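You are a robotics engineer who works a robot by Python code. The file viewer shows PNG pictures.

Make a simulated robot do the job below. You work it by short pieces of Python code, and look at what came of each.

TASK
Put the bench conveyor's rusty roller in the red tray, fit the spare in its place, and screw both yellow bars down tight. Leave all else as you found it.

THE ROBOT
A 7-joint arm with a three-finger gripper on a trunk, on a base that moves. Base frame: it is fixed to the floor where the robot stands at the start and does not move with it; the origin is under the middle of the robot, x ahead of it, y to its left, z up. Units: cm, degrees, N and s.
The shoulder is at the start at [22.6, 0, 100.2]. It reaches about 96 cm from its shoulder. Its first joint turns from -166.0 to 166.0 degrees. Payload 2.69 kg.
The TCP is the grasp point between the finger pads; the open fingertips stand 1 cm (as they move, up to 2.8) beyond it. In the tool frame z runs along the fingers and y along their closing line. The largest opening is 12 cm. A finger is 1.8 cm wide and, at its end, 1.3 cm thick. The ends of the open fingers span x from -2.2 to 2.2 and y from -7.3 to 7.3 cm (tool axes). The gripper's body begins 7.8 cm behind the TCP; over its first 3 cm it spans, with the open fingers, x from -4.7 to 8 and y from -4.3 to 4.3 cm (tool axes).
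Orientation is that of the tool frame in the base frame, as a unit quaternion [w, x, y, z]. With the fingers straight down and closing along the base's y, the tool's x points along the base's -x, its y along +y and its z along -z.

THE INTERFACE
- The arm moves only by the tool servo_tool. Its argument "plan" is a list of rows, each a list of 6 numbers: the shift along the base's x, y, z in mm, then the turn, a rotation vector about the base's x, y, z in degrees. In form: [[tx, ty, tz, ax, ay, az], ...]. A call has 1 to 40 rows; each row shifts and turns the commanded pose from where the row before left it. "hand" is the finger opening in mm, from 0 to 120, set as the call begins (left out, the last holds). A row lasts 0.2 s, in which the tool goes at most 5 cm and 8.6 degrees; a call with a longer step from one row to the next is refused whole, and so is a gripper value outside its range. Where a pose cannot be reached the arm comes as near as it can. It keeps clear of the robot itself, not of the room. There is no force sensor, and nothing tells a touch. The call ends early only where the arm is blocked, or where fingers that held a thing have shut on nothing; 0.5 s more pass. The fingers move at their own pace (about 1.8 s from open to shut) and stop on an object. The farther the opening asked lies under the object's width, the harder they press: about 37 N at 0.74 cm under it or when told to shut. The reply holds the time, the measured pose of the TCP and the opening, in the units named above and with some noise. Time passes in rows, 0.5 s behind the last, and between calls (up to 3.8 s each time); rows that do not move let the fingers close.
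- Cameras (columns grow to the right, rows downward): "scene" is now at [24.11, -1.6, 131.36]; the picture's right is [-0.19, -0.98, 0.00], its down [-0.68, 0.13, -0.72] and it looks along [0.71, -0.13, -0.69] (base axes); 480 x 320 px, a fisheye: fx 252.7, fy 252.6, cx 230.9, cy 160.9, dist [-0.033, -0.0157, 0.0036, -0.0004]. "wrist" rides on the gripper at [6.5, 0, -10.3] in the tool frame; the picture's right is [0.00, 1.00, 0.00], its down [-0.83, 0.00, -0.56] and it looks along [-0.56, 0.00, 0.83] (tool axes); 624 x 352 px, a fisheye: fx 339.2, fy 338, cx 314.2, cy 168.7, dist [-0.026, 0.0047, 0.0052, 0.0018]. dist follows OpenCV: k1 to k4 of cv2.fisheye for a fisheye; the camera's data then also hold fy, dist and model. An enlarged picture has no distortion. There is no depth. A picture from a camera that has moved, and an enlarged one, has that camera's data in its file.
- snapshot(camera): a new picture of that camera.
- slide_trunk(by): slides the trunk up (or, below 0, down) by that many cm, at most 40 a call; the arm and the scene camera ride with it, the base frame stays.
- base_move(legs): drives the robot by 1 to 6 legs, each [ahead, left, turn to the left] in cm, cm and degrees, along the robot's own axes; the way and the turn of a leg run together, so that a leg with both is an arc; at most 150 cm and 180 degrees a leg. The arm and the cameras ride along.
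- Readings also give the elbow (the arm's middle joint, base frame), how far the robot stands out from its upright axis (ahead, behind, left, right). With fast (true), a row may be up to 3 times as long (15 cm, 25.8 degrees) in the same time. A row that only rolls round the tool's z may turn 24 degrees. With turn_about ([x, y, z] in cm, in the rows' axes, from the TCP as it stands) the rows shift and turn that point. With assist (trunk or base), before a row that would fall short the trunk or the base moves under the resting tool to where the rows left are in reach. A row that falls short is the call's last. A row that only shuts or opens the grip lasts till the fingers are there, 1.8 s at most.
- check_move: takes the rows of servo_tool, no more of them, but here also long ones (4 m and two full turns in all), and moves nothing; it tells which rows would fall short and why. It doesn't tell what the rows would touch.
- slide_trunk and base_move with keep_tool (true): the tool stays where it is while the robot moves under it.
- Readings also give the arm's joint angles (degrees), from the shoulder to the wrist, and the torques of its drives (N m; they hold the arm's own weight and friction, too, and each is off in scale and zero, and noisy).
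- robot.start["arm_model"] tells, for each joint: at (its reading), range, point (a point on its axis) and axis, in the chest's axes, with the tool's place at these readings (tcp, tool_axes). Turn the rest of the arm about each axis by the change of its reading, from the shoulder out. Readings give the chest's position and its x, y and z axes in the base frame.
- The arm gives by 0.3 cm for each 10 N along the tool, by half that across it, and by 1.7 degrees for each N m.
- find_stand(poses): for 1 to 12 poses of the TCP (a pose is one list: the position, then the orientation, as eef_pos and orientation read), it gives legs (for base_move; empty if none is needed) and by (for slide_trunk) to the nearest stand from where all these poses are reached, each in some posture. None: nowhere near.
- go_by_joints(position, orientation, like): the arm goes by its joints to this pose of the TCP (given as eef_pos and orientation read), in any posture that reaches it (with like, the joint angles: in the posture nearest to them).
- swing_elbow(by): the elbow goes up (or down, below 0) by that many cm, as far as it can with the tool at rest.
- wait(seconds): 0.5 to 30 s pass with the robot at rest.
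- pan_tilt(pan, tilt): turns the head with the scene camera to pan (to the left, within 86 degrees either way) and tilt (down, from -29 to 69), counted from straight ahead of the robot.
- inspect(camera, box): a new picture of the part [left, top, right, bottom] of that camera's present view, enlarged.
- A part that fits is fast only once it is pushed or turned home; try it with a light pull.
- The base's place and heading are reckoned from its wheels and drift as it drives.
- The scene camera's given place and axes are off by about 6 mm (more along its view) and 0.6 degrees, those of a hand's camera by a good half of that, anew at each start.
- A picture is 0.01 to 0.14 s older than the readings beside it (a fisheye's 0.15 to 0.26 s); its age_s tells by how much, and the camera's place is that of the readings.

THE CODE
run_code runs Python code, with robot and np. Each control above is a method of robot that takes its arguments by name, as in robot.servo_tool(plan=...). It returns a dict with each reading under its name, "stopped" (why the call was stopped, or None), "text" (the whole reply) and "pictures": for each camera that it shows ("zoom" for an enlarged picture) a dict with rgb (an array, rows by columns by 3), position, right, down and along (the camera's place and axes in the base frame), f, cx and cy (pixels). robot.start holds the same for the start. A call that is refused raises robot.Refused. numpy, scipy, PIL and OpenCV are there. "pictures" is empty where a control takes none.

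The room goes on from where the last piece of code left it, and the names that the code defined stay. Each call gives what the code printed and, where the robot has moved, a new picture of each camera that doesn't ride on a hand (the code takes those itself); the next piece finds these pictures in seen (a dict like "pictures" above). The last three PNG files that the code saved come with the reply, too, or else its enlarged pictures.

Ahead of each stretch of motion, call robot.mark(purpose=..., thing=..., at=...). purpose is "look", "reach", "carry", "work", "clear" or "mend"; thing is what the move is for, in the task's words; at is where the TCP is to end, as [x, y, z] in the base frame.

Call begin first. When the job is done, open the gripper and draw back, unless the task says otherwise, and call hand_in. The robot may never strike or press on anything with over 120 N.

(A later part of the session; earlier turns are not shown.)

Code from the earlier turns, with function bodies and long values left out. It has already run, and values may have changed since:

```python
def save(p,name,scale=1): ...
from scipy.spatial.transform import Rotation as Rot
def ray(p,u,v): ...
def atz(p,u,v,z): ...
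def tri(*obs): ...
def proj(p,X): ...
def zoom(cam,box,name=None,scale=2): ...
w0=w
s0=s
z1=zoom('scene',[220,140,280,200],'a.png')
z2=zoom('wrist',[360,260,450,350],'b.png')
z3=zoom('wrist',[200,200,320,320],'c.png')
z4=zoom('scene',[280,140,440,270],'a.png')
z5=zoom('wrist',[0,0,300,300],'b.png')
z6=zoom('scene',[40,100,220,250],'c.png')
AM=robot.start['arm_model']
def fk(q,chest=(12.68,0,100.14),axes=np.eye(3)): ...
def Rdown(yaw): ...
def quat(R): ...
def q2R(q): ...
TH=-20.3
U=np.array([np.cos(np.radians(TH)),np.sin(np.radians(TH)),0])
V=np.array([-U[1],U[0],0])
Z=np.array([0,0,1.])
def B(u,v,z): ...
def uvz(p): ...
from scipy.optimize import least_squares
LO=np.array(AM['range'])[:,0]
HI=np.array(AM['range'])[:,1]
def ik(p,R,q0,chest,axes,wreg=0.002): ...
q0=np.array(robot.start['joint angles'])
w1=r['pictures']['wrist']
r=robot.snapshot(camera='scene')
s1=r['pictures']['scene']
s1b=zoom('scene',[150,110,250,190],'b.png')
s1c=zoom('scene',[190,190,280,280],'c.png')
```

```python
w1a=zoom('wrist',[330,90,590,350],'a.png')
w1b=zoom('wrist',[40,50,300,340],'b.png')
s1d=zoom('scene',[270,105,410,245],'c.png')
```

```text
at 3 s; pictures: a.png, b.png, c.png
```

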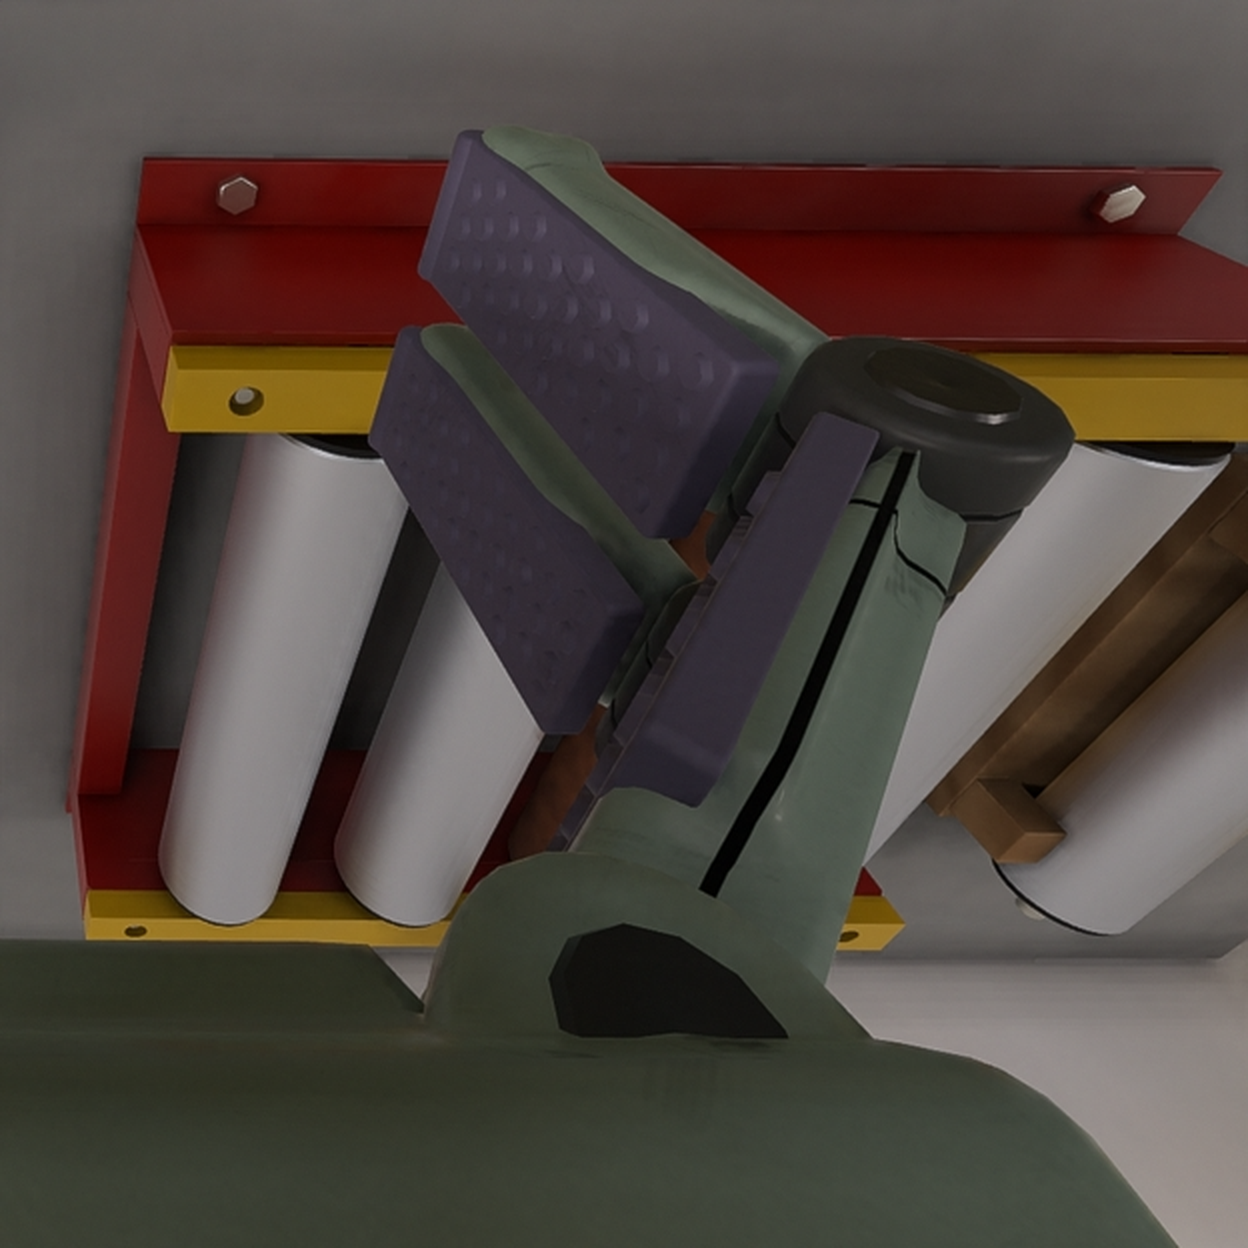

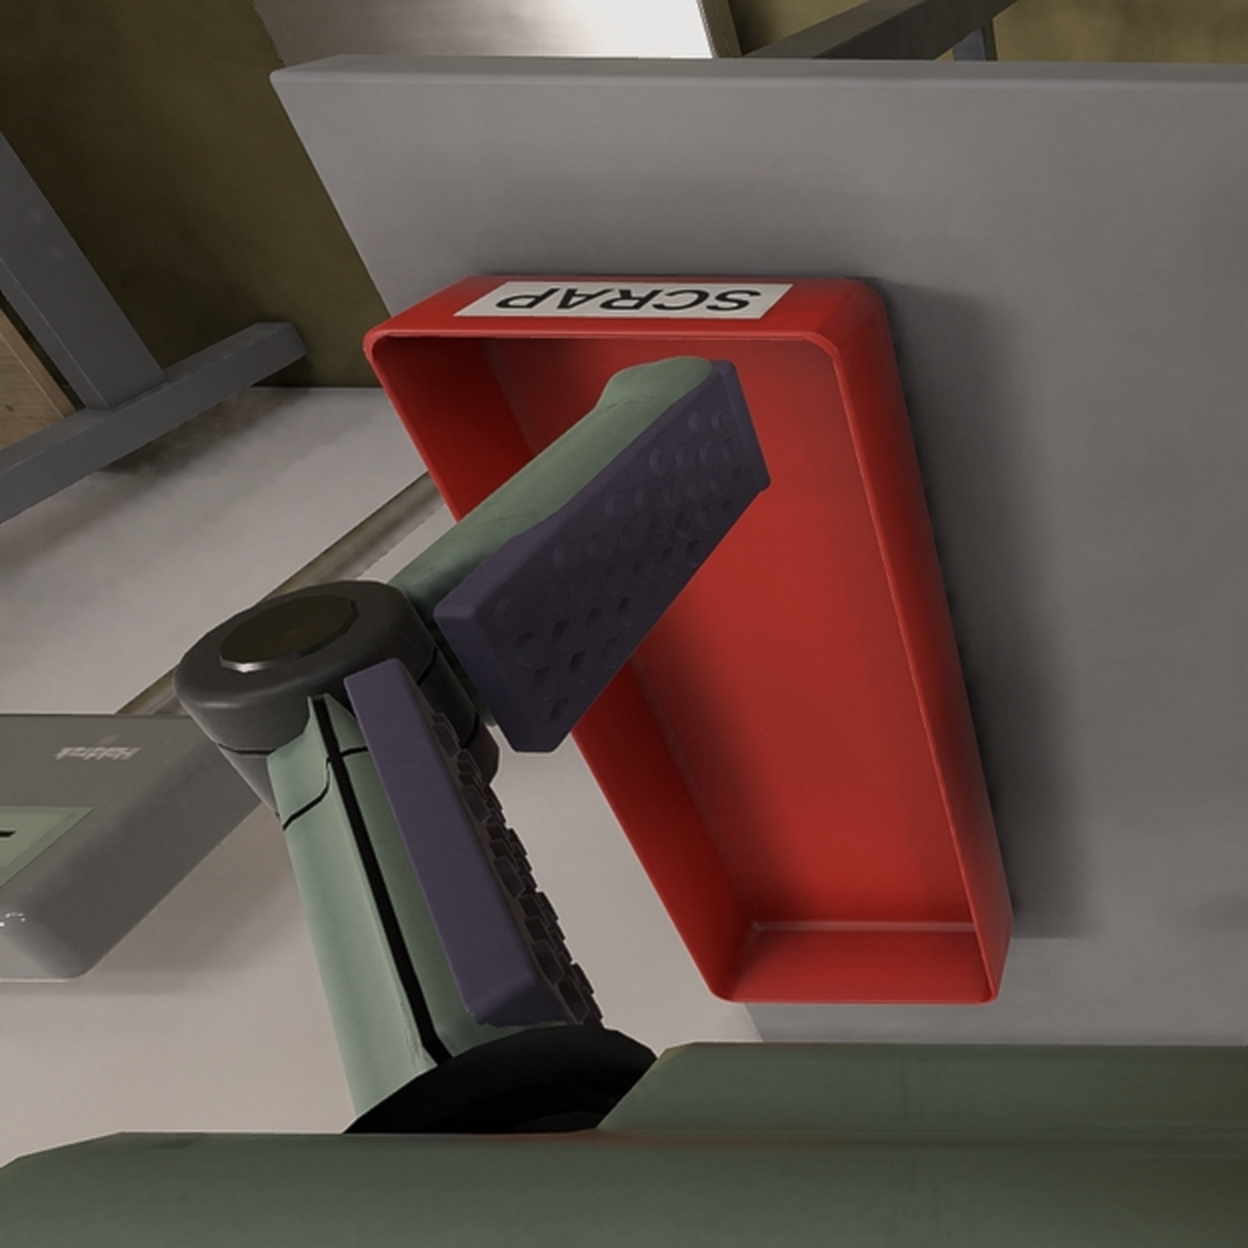

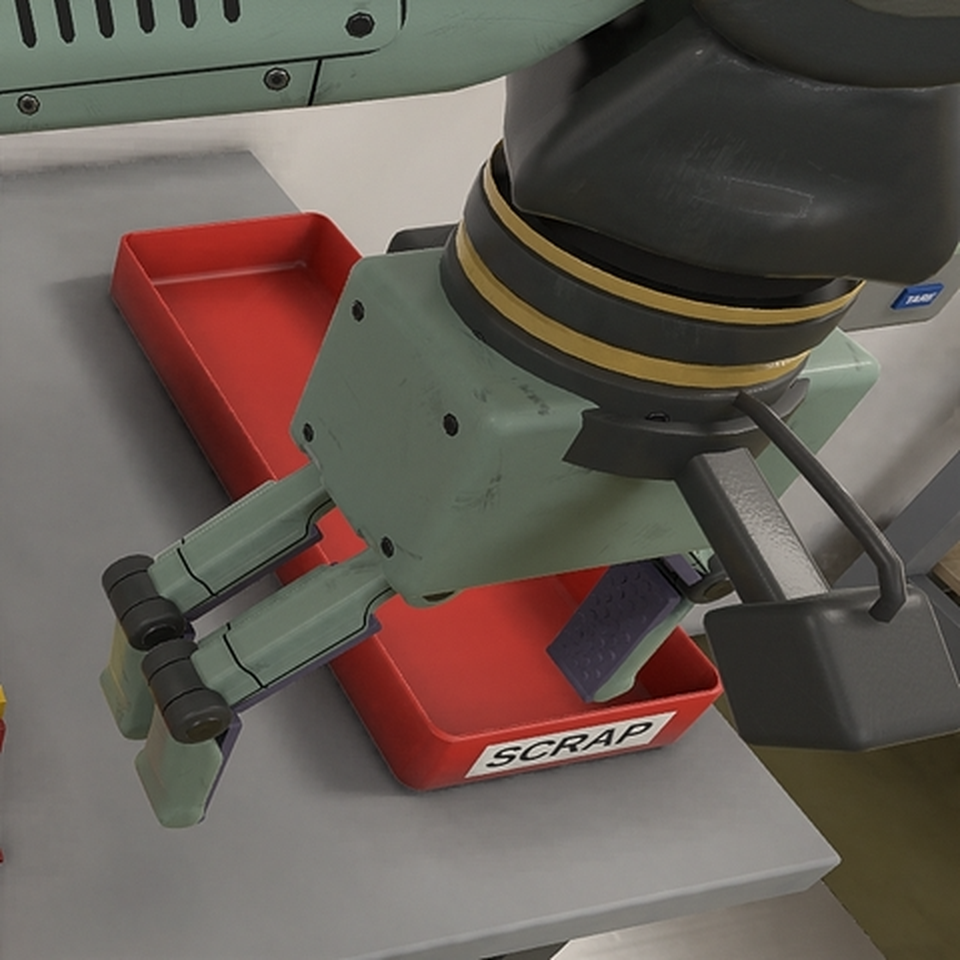

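```python
OBS=[]  # (view id, camera, pic, name, u, v)
def add(view,cam,p,scale=2,**pts):
    for n,(u,v) in pts.items(): OBS.append((view,cam,p,n,(u+.5)/scale-.5,(v+.5)/scale-.5))
add('s0','scene',z1,knobN=(434,387))
add('w0','wrist',z2,knobN=(548,633))
add('w0','wrist',z3,hNR=(534,490),cNRf=(343,360),cNRb=(297,511))
add('s0','scene',z4,hNR=(133,308),hFR=(104,62),labTR=(706,490),labBR=(672,517),benchRb=(795,666),benchR=(831,643))
add('w0','wrist',z5,labTR=(106,436),labBR=(203,414),labTL=(460,543),labBL=(524,514),benchRb=(75,127),boltR=(1185,745),flangeR=(1122,698))
add('s0','scene',z6,hNL=(801,414),boltL=(819,534))
add('s1','scene',s1b,knobF=(257,337),hFR=(792,359))
add('s1','scene',s1c,hNR=(707,313),boltR=(666,616),cNRf=(816,341),cNRb=(785,255),flangeR=(810,643))
add('w1','wrist',w1a,hNR=(246,401),boltR=(237,195),boltL=(1124,203),hFR=(135,931),hFL=(849,936),cNRf=(172,368),cNRb=(167,431),flangeR=(143,159))
add('w1','wrist',w1b,labTR=(455,316),labBR=(503,282),labTL=(760,318),labBL=(793,284),benchR=(271,76),benchRb=(340,56))
add('s1','scene',s1d,labTR=(677,712),labBR=(650,743),labTL=(485,746),labBL=(465,778),benchR=(840,859),benchRb=(806,890))
CAL={'scene':np.zeros(6),'wrist':np.zeros(6)}
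VIEWAX={}  # view -> parent camera axes (for the mount offset)
def axes_of(p): 
    M=np.stack([p['right'],p['down'],p['along']],1);u_,_,vt=np.linalg.svd(M);return u_@vt
for k,p in dict(s0=s0,w0=w0,s1=s1,w1=w1).items(): VIEWAX[k]=axes_of(p)
print([np.round(o[2]['along'],3) for o in OBS[::6]])
PTS={}
def bundle(extra=None,verbose=True):
    global PTS,VERR
    names=sorted({o[3] for o in OBS});views=sorted({o[0] for o in OBS})
    rays=[ray(o[2],o[4],o[5]) for o in OBS]
    x0=[np.zeros(12),np.zeros(3),np.zeros(6*len(views))]
    for n in names:
        if n in PTS: x0.append(PTS[n])
        else:
            o=[o for o in OBS if o[3]==n][0];x0.append(atz(o[2],o[4],o[5],90))
    x0=np.concatenate(x0);nv=15+6*len(views)
    O=np.array([r[0] for r in rays]);D=np.array([r[1] for r in rays]);A=np.array([VIEWAX[o[0]] for o in OBS])
    ci=np.array([0 if o[1]=='scene' else 1 for o in OBS]);vi=np.array([views.index(o[0]) for o in OBS]);pi=np.array([names.index(o[3]) for o in OBS])
    old=np.array([o[0] in('s0','w0') for o in OBS])
    def f(x,full=False):
        cal=x[:12].reshape(2,6);b=x[12:15];ve=x[15:nv].reshape(-1,6);P=x[nv:].reshape(-1,3)
        o=O+np.einsum('nij,nj->ni',A,cal[ci,:3])+ve[vi,:3]
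        d=Rot.from_rotvec(np.radians(np.einsum('nij,nj->ni',A,cal[ci,3:])+ve[vi,3:])).apply(D)
        Rb=Rot.from_euler('z',b[2],degrees=True)
        o[old]=Rb.apply(o[old])+[b[0],b[1],0];d[old]=Rb.apply(d[old])
        e=P[pi]-o;L=np.linalg.norm(e,axis=1,keepdims=True);res=(e/L-d)
        if full: return np.linalg.norm(res*L,axis=1)
        pr=[cal[0]/[.5,.5,.8,.5,.5,.5],cal[1]/[.3,.3,.4,.3,.3,.3],b/[.4,.4,.4],(ve/[.07,.07,.07,.12,.12,.12]).ravel()]
        PP=dict(zip(names,P))
        return np.concatenate([(res/0.0012).ravel()]+pr+[np.array(extra(PP)) if extra else []])
    r=least_squares(f,x0,loss='soft_l1',f_scale=2.)
    x=r.x;CAL['scene']=x[:6];CAL['wrist']=x[6:12];PTS=dict(zip(names,x[nv:].reshape(-1,3)));VERR=dict(zip(views,x[15:nv].reshape(-1,6)))
    sd=np.sqrt(np.diag(np.linalg.pinv(r.jac.T@r.jac)))
    if verbose:
        print('cost',round(r.cost,1),'cal',CAL,'sd',sd[:12],'base',x[12:15])
        for i,n in enumerate(names): print(n,uvz(PTS[n]),sd[nv+3*i:nv+3*i+3])
        e=f(x,True);print('worst',[(OBS[i][0],OBS[i][3],round(e[i],2)) for i in np.argsort(-e)[:5]])
def extra(P):
    r=[(P[a][2]-P['hNR'][2])/.03 for a in('hNL','hFR','hFL','cNRf','cNRb')]+[(P['knobN'][2]-P['knobF'][2])/.03,(P['boltL'][2]-P['boltR'][2])/.03]
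    r+=list(((P['hNR']+P['hNL'])/2-P['knobN'])[:2]/.08)+list(((P['hFR']+P['hFL'])/2-P['knobF'])[:2]/.08)+list((P['hFL']-P['hFR']-P['hNL']+P['hNR'])[:2]/.1)
    a=P['hNL']-P['hNR'];r.append((P['knobF']-P['knobN'])@a/np.linalg.norm(a)/.1)
    return r
bundle(extra)
```

```text
[array([ 0.71, -0.13, -0.69]), array([ 0.71, -0.13, -0.69]), array([ 0.56,  0.  , -0.83]), array([ 0.71, -0.13, -0.69]), array([ 0.62, -0.37, -0.69]), array([ 0.52, -0.19, -0.83]), array([ 0.52, -0.19, -0.83]), array([ 0.62, -0.37, -0.69])]
cost 12.4 cal {'scene': array([ 0.15, -0.5 ,  0.22,  0.39,  0.46, -0.05]), 'wrist': array([ 0.09, -0.15,  0.03,  0.04, -0.06, -0.2 ])} sd [0.37 0.33 0.51 0.24 0.27 0.24 0.27 0.28 0.37 0.2  0.2  0.25] base [-0.03  0.07 -0.09]
benchR [ 50.41 -42.82  84.76] [0.36 0.79 0.83]
benchRb [ 50.41 -43.14  81.7 ] [0.36 0.77 0.86]
boltL [58.05 23.41 85.74] [0.66 0.63 0.73]
boltR [57.92 -4.76 85.74] [0.47 0.3  0.73]
cNRb [61.68 -7.77 93.12] [0.49 0.31 0.59]
cNRf [59.6  -7.83 93.11] [0.46 0.3  0.59]
flangeR [56.95 -7.75 85.23] [0.44 0.3  0.75]
hFL [88.4  24.23 93.11] [1.18 0.53 0.59]
hFR [88.28 -5.91 93.12] [0.97 0.43 0.6 ]
hNL [60.79 24.36 93.12] [0.69 0.62 0.59]
hNR [60.65 -5.77 93.12] [0.49 0.3  0.59]
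knobF [88.35  9.16 95.97] [1.07 0.39 0.55]
knobN [60.73  9.25 95.97] [0.58 0.39 0.55]
labBL [ 56.24 -28.27  86.22] [0.37 0.53 0.75]
labBR [ 56.43 -37.76  85.75] [0.36 0.72 0.78]
labTL [ 56.32 -28.31  88.66] [0.36 0.53 0.7 ]
labTR [ 56.33 -37.44  88.57] [0.36 0.7  0.72]
worst [('s0', 'labBR', np.float64(0.21)), ('s0', 'benchRb', np.float64(0.1)), ('w1', 'cNRf', np.float64(0.06)), ('s0', 'labTR', np.float64(0.06)), ('w1', 'labBR', np.float64(0.05))]
at 3 s; pictures: none, as the robot has not moved
```

```python
CT=np.array([6.5,0,-10.3])
Rt0=q2R([0.0, -0.001, 1.0, 0.0])
print(Rt0.T@axes_of(w0)*100, Rt0.T@(w0['position']-np.array([40.1,-20.74,102.11])))
for i in range(3):
    p=robot.snapshot(camera='wrist')['pictures']['wrist'];print(repr(p['position'].tolist()),p['along'].tolist(),p['right'].tolist())
def rows_for(P0,R0,wps,vmax=3.5,wmax=8.0):
    # wps: list of (pos, yaw turn in deg cumulative from R0); smooth path through the points
    pts=np.array([np.r_[P0,0.]]+[np.r_[p,a] for p,a in wps])
    seg=np.maximum(np.linalg.norm(np.diff(pts[:,:3],axis=0),axis=1)/vmax,np.abs(np.diff(pts[:,3]))/wmax)+1e-6
    S=np.r_[0,np.cumsum(seg)];n=max(1,int(np.ceil(S[-1])))
    t=np.linspace(0,S[-1],n+1);X=np.stack([np.interp(t,S,pts[:,k]) for k in range(4)],1)
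    d=np.diff(X,axis=0);d=np.stack([np.convolve(d[:,k],[.25,.5,.25]) for k in range(4)],1)
    return [[float(x[0]*10),float(x[1]*10),float(x[2]*10),0.,0.,float(x[3])] for x in d]
rows=rows_for(np.array([42.75,-30.62,105.38]),None,[(B(60.7,9.25,103),-55)])
print(len(rows));print(robot.check_move(plan=rows)['text'])
```

```text
[[  0.21 -83.12 -55.6 ]
 [100.     0.17   0.11]
 [  0.   -55.6   83.12]] [  6.46   0.01 -10.29]
[36.87, -28.36, 115.76] [0.5215, -0.1931, -0.8311] [0.3461, 0.9383, -0.0008]
[36.87, -28.36, 115.76] [0.5215, -0.1931, -0.8311] [0.3461, 0.9383, -0.0008]
[36.87, -28.36, 115.76] [0.5215, -0.1931, -0.8311] [0.3461, 0.9383, -0.0008]
10
every row is in reach
at 3 s; pictures: scene
```

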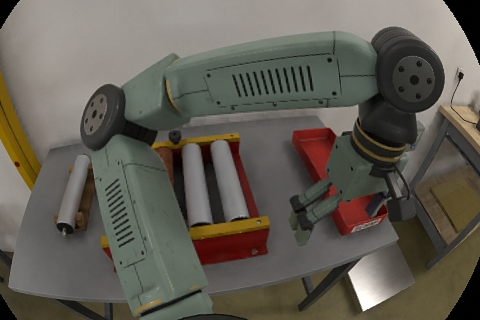

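```python
Rt0=np.array(AM['tool_axes']).T; Pt0=np.array(AM['tcp'])+np.array([12.68,0,100.14])
CA=Rt0.T@axes_of(w0);CT=Rt0.T@(w0['position']-Pt0);print(CA*100,CT)
CA=np.array([[0,-.8312,-.556],[1,0,0],[0,-.556,.8312]]);CT[1]=0
def tool(p=None):
    if p is None: p=robot.snapshot(camera='wrist')['pictures']['wrist']
    R=axes_of(p)@CA.T; return p['position']-R@CT,R
def yaw_of(R): return np.degrees(np.arctan2(-R[0,1],R[1,1]))
def wrap(a): return (a+180)%360-180
LOG=[]
def show(r):
    P,R=tool();LOG.append((r,P,R))
    print('t',r['time_s'],'uvz',uvz(P),'yaw',round(wrap(yaw_of(R)-TH),2),'tilt',np.degrees(uvz(R[:,2])[:2]),'grip',r['grip_width'],'stop',r['stopped']);print('  q',r['joint angles'],'tq',r['joint torques'],'elb',uvz(r['elbow']),'chest z',r['chest position'][2])
P,R=tool();CMD={'p':P.copy(),'yaw':wrap(yaw_of(R)-TH)}
print(CMD)
def go(wps,hand=None,vmax=3.5,wmax=8.0,quiet=False):
    # wps: (u,v,z,yaw) with yaw unwrapped, relative to the bench
    W=[(B(*w[:3]),w[3]-CMD['yaw']) for w in wps]
    rows=rows_for(CMD['p'],None,W,vmax,wmax)
    kw={} if hand is None else {'hand':hand}
    r=robot.servo_tool(plan=rows,**kw)
    CMD['p']=W[-1][0];CMD['yaw']=wps[-1][3]
    if not quiet: show(r)
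    if r['stopped']: print(r['text'])
    return r
def mark(purpose,thing,at): robot.mark(purpose=purpose,thing=thing,at=[round(float(x),1) for x in B(*at[:3])])
def view(name,cam='wrist',file=None):
    p=robot.snapshot(camera=cam)['pictures'][cam];VIEWAX[name]=axes_of(p)
    if file: save(p,file,2 if cam=='wrist' else 3)
    return p
mark('reach','knob of the near yellow bar',(60.7,9.25,97))
r=go([(60.7,9.25,102.5,-55)],hand=55)
w2=view('w2',file='w.png')
w2a=zoom('wrist',[140,0,490,350],'a.png')
```

```text
[[  0.48 -83.11 -55.61]
 [100.     0.38   0.29]
 [ -0.03 -55.61  83.11]] [  6.46  -0.01 -10.29]
{'p': array([ 42.93, -30.6 , 105.47]), 'yaw': np.float64(0.05562837927084274)}
t 5.3 uvz [ 60.72   9.22 102.33] yaw -54.87 tilt [-0.15  0.09] grip 5.47 stop None
  q [-71.4, 99.0, 50.6, 132.4, 54.7, 111.1, 164.0] tq [-1.22, 10.85, -8.57, -3.87, 0.24, 0.18, -0.05] elb [ 47.27  39.18 111.19] chest z 103.31
at 5 s; pictures: scene, w.png, a.png
```

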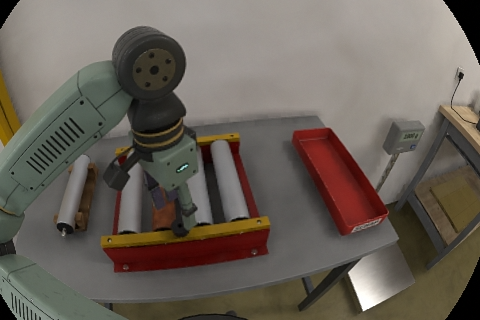

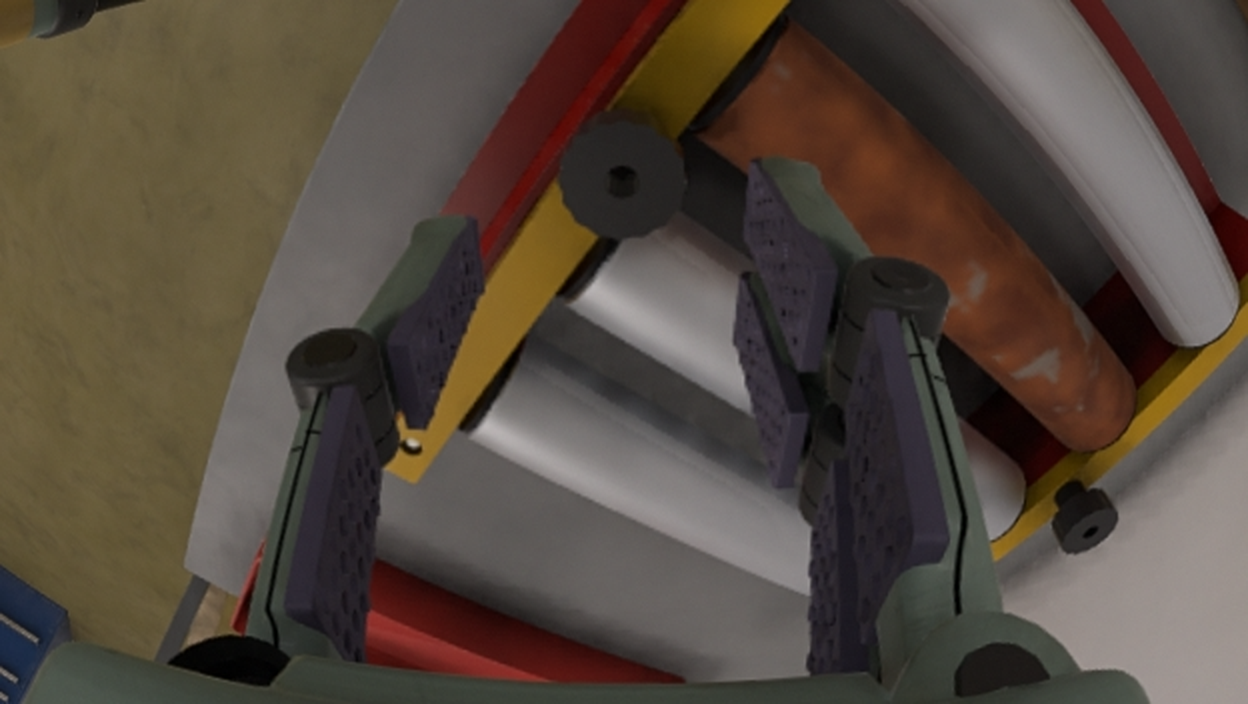

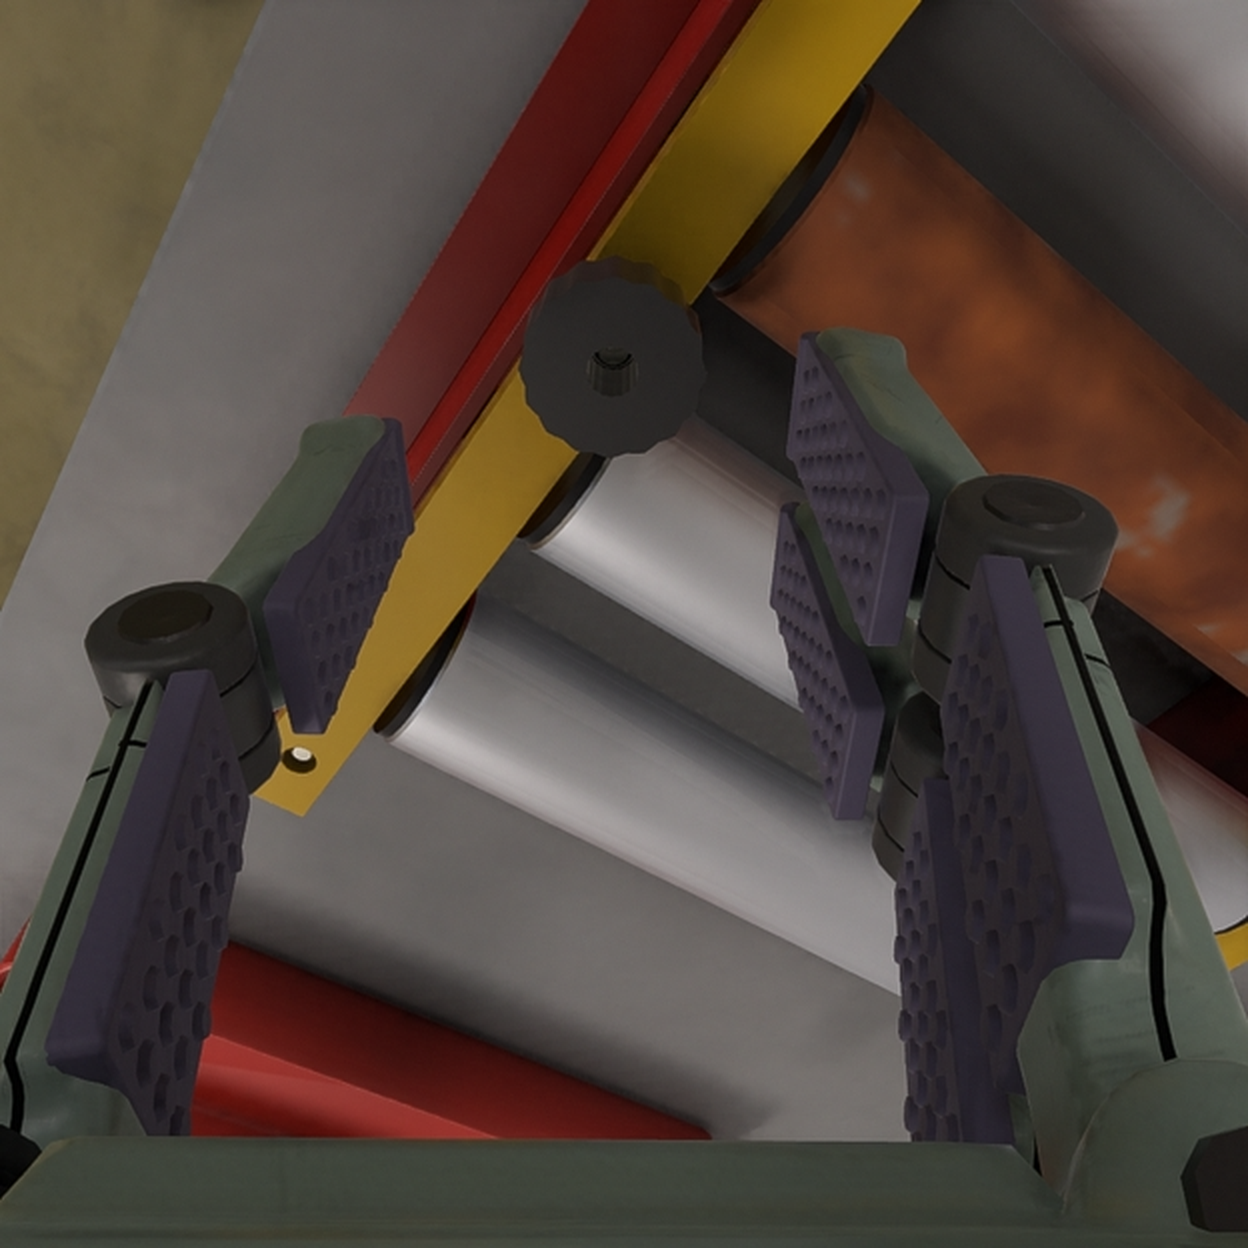

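```python
s2=view('s2','scene')
w2b=zoom('wrist',[266,45,356,135],'a.png',1.5)
w2c=zoom('wrist',[480,150,620,300],'b.png',1.5)
s2a=zoom('scene',[90,150,230,290],'c.png')
```

```text
at 5 s; pictures: a.png, b.png, c.png
```

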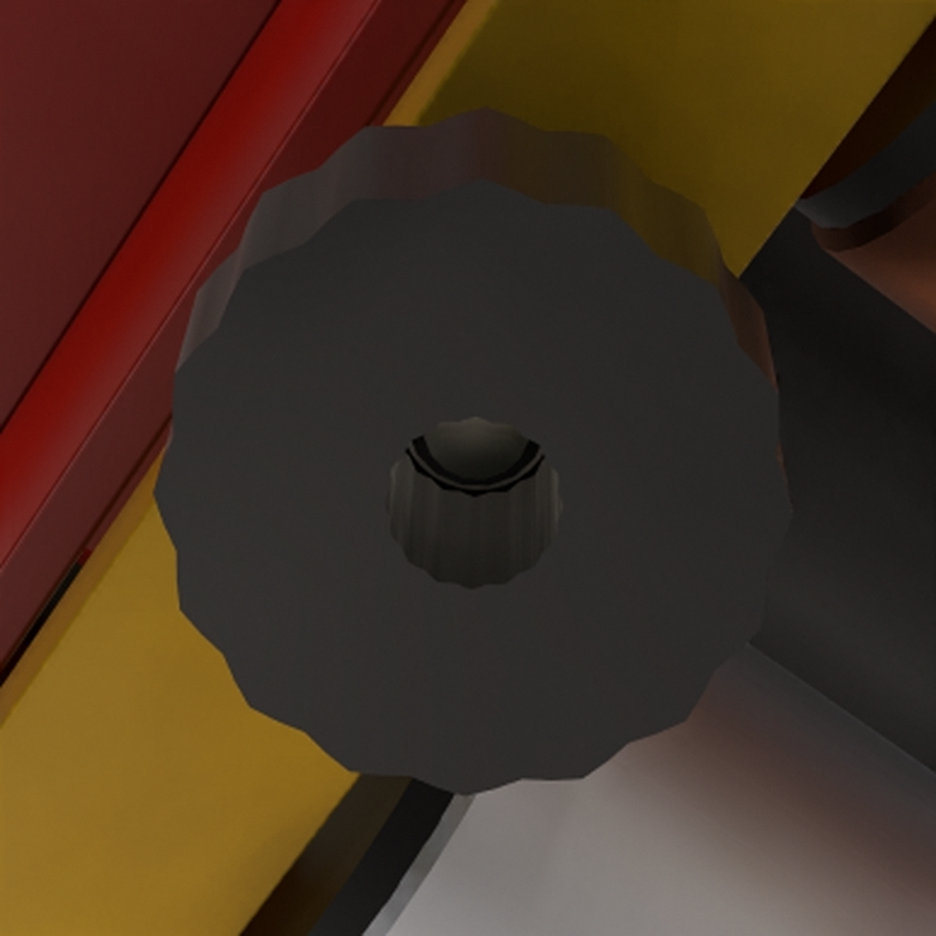

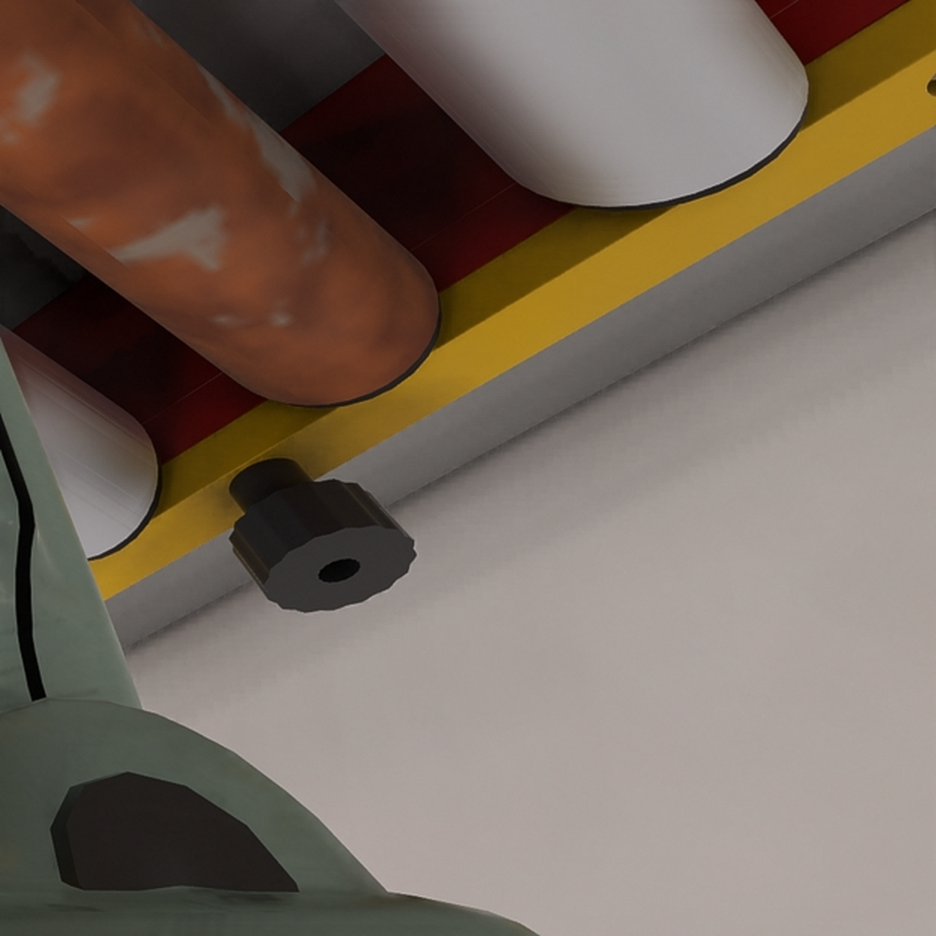

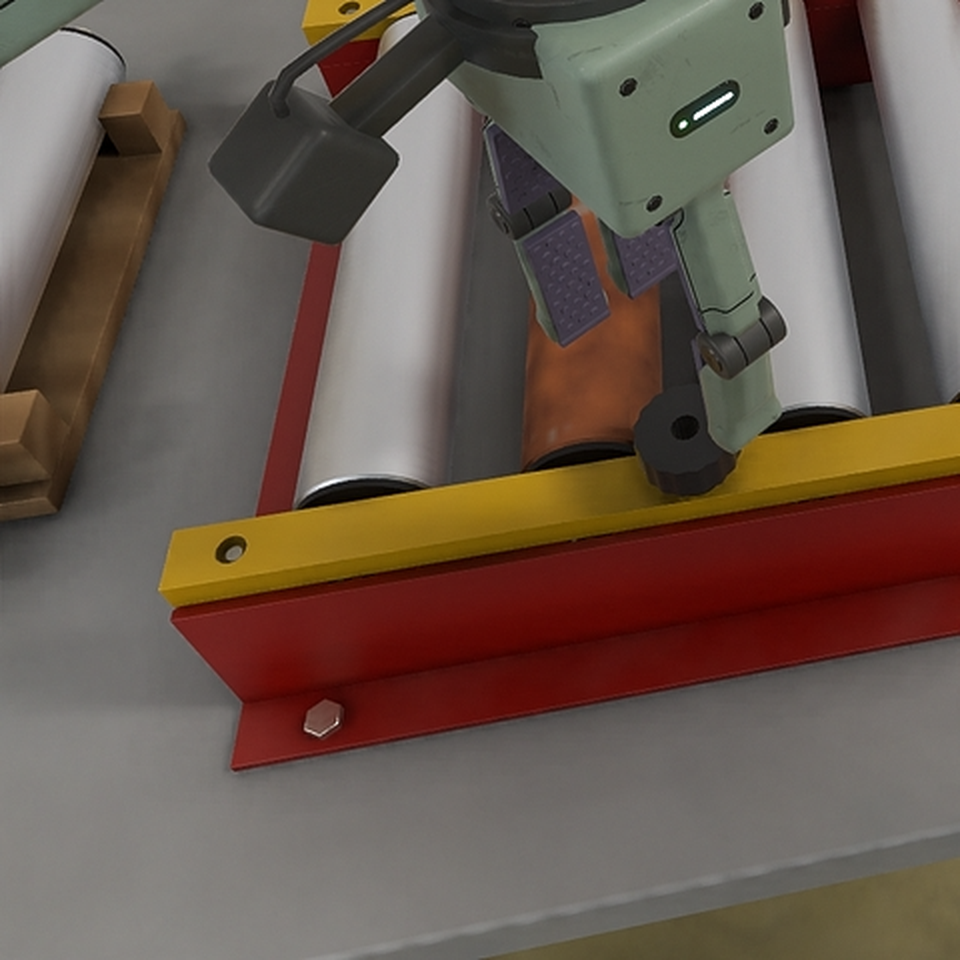

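```python
add('w2','wrist',w2b,1.5,knobN=(474,503))
add('w2','wrist',w2c,1.5,knobF=(339,570))
add('w2','wrist',w2a,hNR=(299,759),cNRb=(303,816),f1=(803,334),f2=(787,453),f3=(783,507),f4=(771,603),t1=(400,421),t2=(414,526))
add('s1','scene',s2a,knobN=(685,428),hNL=(231,549),boltL=(322,718),hFL=(349,8),f1=(563,346),f2=(609,313),f3=(632,297))
P2,R2=tool(w2)
extra0=extra
def extra1(P):
    T={k:R2.T@(P[k]-P2) for k in('f1','f2','f3','f4','t1','t2')}
    r=extra0(P)
    r+=[(T[k][1]-2.74)/.06 for k in('f1','f2','f3','f4')]+[(T[k][1]+2.74)/.06 for k in('t1','t2')]
    r+=[(T[k][2]-T['f1'][2])/.03 for k in('f2','f3','f4','t1','t2')]
    r+=[(T[a][0]+T[b][0])/.08 for a,b in(('f1','f4'),('f2','f3'),('t1','t2'))]
    return r
bundle(extra1)
for k in('f1','f2','f3','f4','t1','t2'): print(k,R2.T@(PTS[k]-P2))
def corr(p,cam,viewname=None,parent=None):
    A=VIEWAX[viewname] if viewname else axes_of(p)
    c=CAL[cam];Rm=Rot.from_rotvec(np.radians(A@c[3:]))
    q=dict(p);q['position']=p['position']+A@c[:3]
    for k in('right','down','along'): q[k]=Rm.apply(np.array(p[k]))
    return q
c=corr(w2b,'wrist','w2');zt=PTS['knobN'][2]
print('knob dia',np.linalg.norm(atz(c,154/1.5,492/1.5,zt)-atz(c,793/1.5,510/1.5,zt)),'bore',np.linalg.norm(atz(c,385/1.5,500/1.5,zt)-atz(c,564/1.5,506/1.5,zt)))
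a=atz(c,483/1.5,180/1.5,zt);o,d=ray(c,485/1.5,108/1.5);t=((a-o)[:2]@d[:2])/(d[:2]@d[:2]);print('head bottom',uvz(o+t*d),uvz(a))
print(w2c['along'],w2['along'])
```

```text
cost 15.8 cal {'scene': array([-0.09, -0.51,  0.51,  0.38,  0.44, -0.24]), 'wrist': array([ 0.35,  0.03,  0.19,  0.04, -0.04, -0.42])} sd [0.15 0.27 0.28 0.19 0.19 0.18 0.09 0.19 0.28 0.16 0.14 0.18] base [ 0.05 -0.04 -0.14]
benchR [ 50.69 -42.49  84.86] [0.19 0.45 0.53]
benchRb [ 50.69 -42.82  81.81] [0.19 0.42 0.5 ]
boltL [58.07 23.43 85.81] [0.13 0.1  0.37]
boltR [58.04 -4.56 85.81] [0.1  0.08 0.37]
cNRb [61.82 -7.53 93.14] [0.07 0.08 0.35]
cNRf [59.74 -7.59 93.13] [0.08 0.08 0.35]
f1 [ 61.72  12.56 100.03] [0.03 0.03 0.34]
f2 [ 62.69  11.13 100.03] [0.03 0.03 0.34]
f3 [ 63.21  10.44 100.03] [0.03 0.03 0.34]
f4 [ 64.18   9.03 100.02] [0.03 0.04 0.34]
flangeR [57.09 -7.53 85.3 ] [0.11 0.09 0.38]
hFL [88.29 24.36 93.14] [0.2  0.12 0.35]
hFR [88.27 -5.61 93.14] [0.17 0.14 0.35]
hNL [60.82 24.41 93.14] [0.1  0.09 0.35]
hNR [60.77 -5.54 93.14] [0.06 0.08 0.35]
knobF [88.28  9.37 95.97] [0.17 0.12 0.34]
knobN [60.81  9.4  95.97] [0.04 0.05 0.34]
labBL [ 56.45 -27.98  86.29] [0.14 0.24 0.43]
labBR [ 56.67 -37.44  85.84] [0.17 0.38 0.48]
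labTL [ 56.53 -28.02  88.72] [0.14 0.24 0.42]
labTR [ 56.57 -37.12  88.64] [0.16 0.37 0.45]
t1 [ 57.97   8.35 100.03] [0.04 0.03 0.34]
t2 [ 58.95   6.97 100.03] [0.04 0.04 0.34]
worst [('s0', 'labBR', np.float64(0.21)), ('s0', 'benchRb', np.float64(0.09)), ('w1', 'cNRf', np.float64(0.06)), ('s0', 'labTR', np.float64(0.05)), ('w1', 'labBR', np.float64(0.05))]
f1 [2.15 2.75 2.3 ]
f2 [0.43 2.72 2.3 ]
f3 [-0.44  2.75  2.3 ]
f4 [-2.15  2.73  2.3 ]
t1 [ 0.86 -2.74  2.31]
t2 [-0.82 -2.74  2.31]
knob dia 3.3745966599376933 bore 0.9457780293575023
head bottom [59.84 10.82 94.58] [59.84 10.82 95.97]
[ 0.14 -0.54 -0.83] [ 0.14 -0.54 -0.83]
at 5 s; pictures: none, as the robot has not moved
```

```python
def cylfit(obs,x0,fix=None):
    # axis through (u=62,v0,z0),(u=87,v1,z1), radius r
    rs=[ray(p,(u+.5)/s-.5,(v+.5)/s-.5) for p,s,L in obs for u,v in L]
    def f(x):
        a=B(62,x[0],x[1]);b=B(87,x[2],x[3]);ax=(b-a)/np.linalg.norm(b-a);out=[]
        for o,d in rs:
            n=np.cross(d,ax);n/=np.linalg.norm(n);out.append(abs((o-a)@n)-x[4])
        if fix: out+=fix(x)
        return out
    r=least_squares(f,x0);return r.x,np.array(r.fun)
print(cylfit([(corr(w2a,'wrist','w2'),2,[(875,90),(1248,430),(722,302),(797,355)]),(corr(w2c,'wrist','w2'),1.5,[(135,0),(425,265),(0,205),(265,396)]),(corr(s1b,'scene','s1'),2,[(238,510),(248,860)]),(corr(s2a,'scene','s1'),2,[(525,450),(530,300),(660,290),(662,385)])],[13,91.3,13,91.3,2.5],lambda x:[x[1]-x[3]]))
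```

```text
(array([13.18, 91.24, 13.19, 91.23,  2.46]), array([ 0.02, -0.09,  0.01, -0.04,  0.08, -0.01,  0.07, -0.06,  0.02,
       -0.03, -0.04,  0.05,  0.04, -0.02,  0.  ]))
at 5 s; pictures: none, as the robot has not moved
```

```python
KN=(60.81,9.40);KF=(88.28,9.37)
def grip(w,quiet=False):
    r=robot.servo_tool(plan=[[0,0,0,0,0,0]],hand=w)
    if not quiet: show(r)
    return r
r=go([(*KN,97.0,-57)],hand=48,vmax=2.5)
w3=view('w3');w3a=zoom('wrist',[230,60,400,230],'a.png',1.5)
r=grip(24)
w4=view('w4');w4a=zoom('wrist',[230,60,400,230],'b.png',1.5)
```

```text
t 6.7 uvz [60.59  9.35 97.08] yaw -57.04 tilt [-0.08  0.11] grip 4.75 stop None
  q [-74.7, 96.7, 58.2, 138.1, 60.9, 105.3, 167.8] tq [-0.31, 11.39, -9.23, -3.43, -0.01, 0.06, -0.03] elb [ 45.99  40.32 109.6 ] chest z 103.28
t 7.9 uvz [60.64  9.37 97.08] yaw -57.12 tilt [-0.    0.15] grip 3.3 stop None
  q [-74.6, 96.7, 58.2, 138.1, 61.0, 105.4, 167.9] tq [-0.78, 10.93, -9.07, -3.1, -0.07, 0.07, -0.07] elb [ 45.99  40.32 109.6 ] chest z 103.28
at 8 s; pictures: scene, a.png, b.png
```

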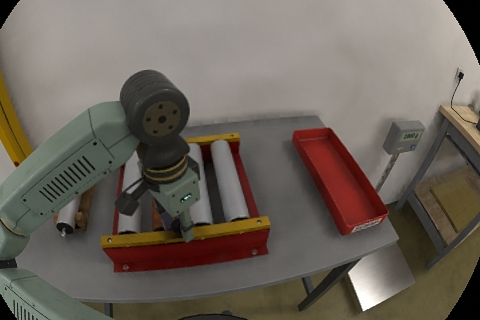

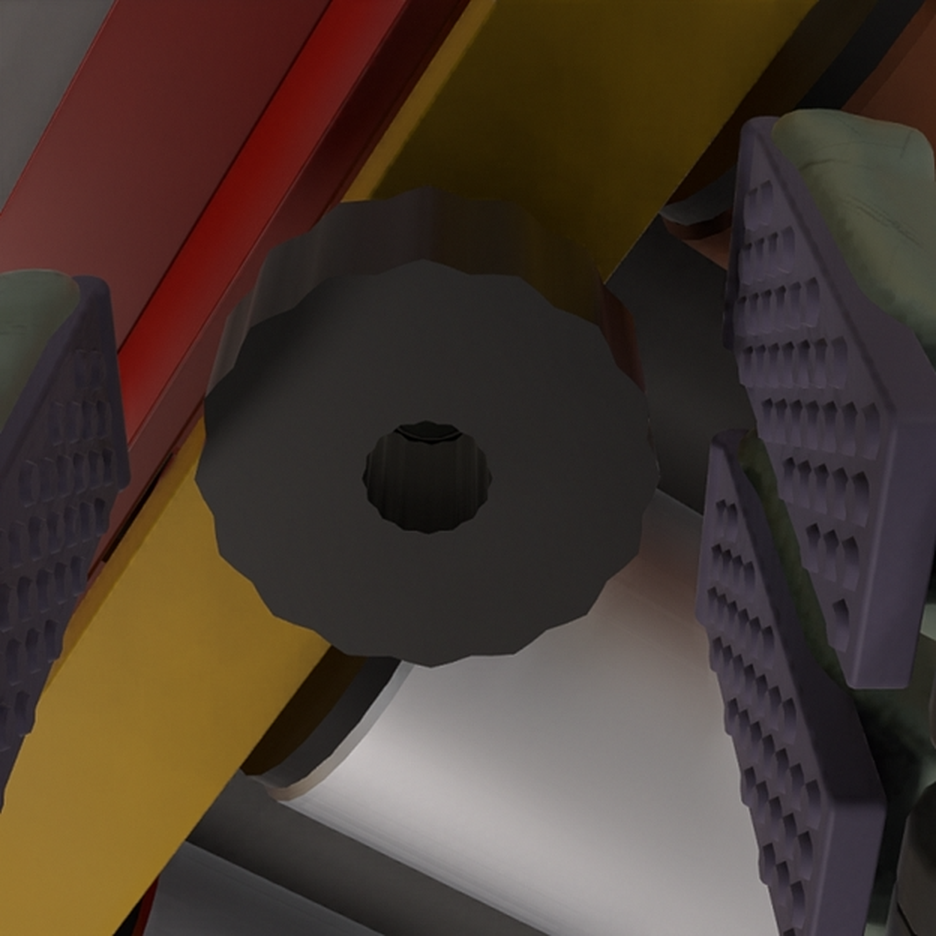

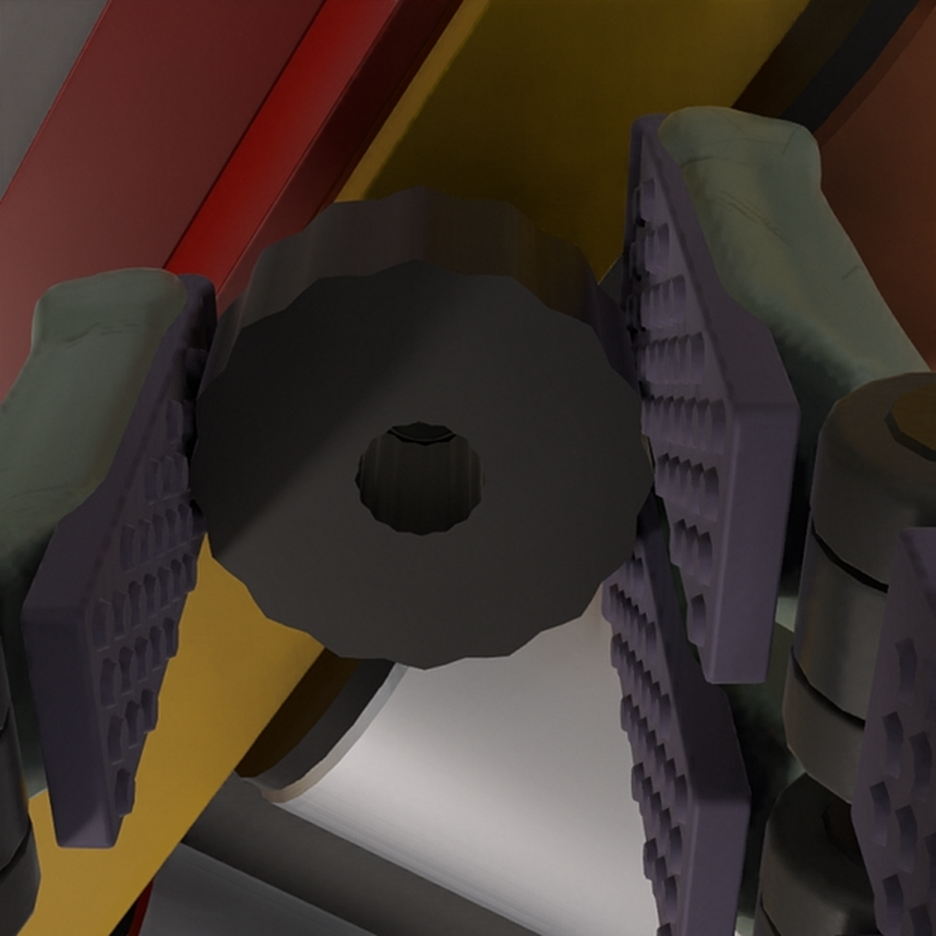

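```python
add('w3','wrist',w3a,1.5,knobN=(427,477))
add('w4','wrist',w4a,1.5,knobN=(420,478))
bundle(extra1,False);print(CAL,uvz(PTS['knobN']),uvz(PTS['knobF']),uvz(PTS['hNR']),uvz(PTS['benchR']))
P4,R4=tool(w4);print('knob in tool',R4.T@(PTS['knobN']-P4), 'tip',R2.T@(PTS['f1']-P2))
c=corr(w4a,'wrist','w4')
def attool(c,P,R,u,v,axis,val,s=1.5):
    o,d=ray(c,(u+.5)/s-.5,(v+.5)/s-.5);o=R.T@(o-P);d=R.T@d;return o+d*(val-o[axis])/d[axis]
print(attool(c,P4,R4,634,122,0,2.15),attool(c,P4,R4,212,281,0,.85),attool(c,P4,R4,420,478,0,0))
print(robot.check_move(plan=[[0,0,0,0,0,22]]*15)['text'])
```

```text
{'scene': array([-0.14, -0.51,  0.59,  0.36,  0.47, -0.23]), 'wrist': array([ 0.44,  0.04,  0.19,  0.04, -0.07, -0.41])} [60.79  9.4  96.01] [88.16  9.36 96.01] [60.74 -5.49 93.2 ] [ 50.67 -42.34  84.95]
knob in tool [-0.06  0.14  1.06] tip [2.15 2.75 2.3 ]
[2.15 1.64 2.43] [ 0.85 -1.54  2.51] [0.   0.1  0.96]
every row is in reach
at 8 s; pictures: scene
```

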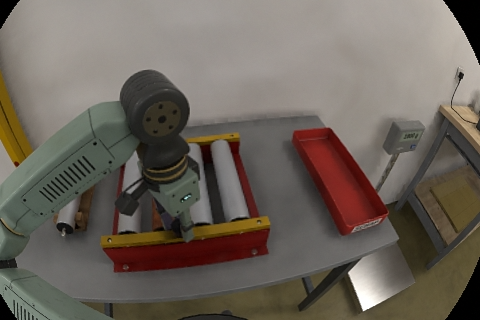

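```python
def roll(a,hand=None,start=(6,12,18),quiet=False,pre=None,post=None,wmax=22):
    s=np.sign(a);A=abs(a);end=(12,)
    if A>sum(start)+sum(end)+10:
        m=A-sum(start)-sum(end);n=int(np.ceil(m/wmax));L=list(start)+[m/n]*n+list(end)
    else:
        n=int(np.ceil(A/8));L=[A/n]*n
    rows=(pre or [])+[[0,0,0,0,0,float(s*x)] for x in L]+(post or [])
    kw={} if hand is None else {'hand':hand}
    r=robot.servo_tool(plan=rows,**kw)
    CMD['yaw']+=a;CMD['p']=CMD['p']+np.array(rows)[:,:3].sum(0)/10
    if not quiet: show(r)
    if r['stopped']: print(r['text'])
    return r
mark('work','knob of the near yellow bar',(*KN,97))
r=roll(330,start=(4,8,12,16,20))
w5=view('w5',file='w.png');w5a=zoom('wrist',[230,60,400,230],'b.png',1.5)
```

```text
t 12.0 uvz [60.56  9.44 97.16] yaw -86.56 tilt [ 0.02 -0.12] grip 3.3 stop None
  q [-83.4, 111.2, 62.4, 138.1, 55.7, 91.1, -153.7] tq [0.68, 8.79, -8.07, -3.25, -0.74, -0.33, -0.04] elb [ 40.37  39.24 117.74] chest z 103.31
at 12 s; pictures: scene, w.png, b.png
```

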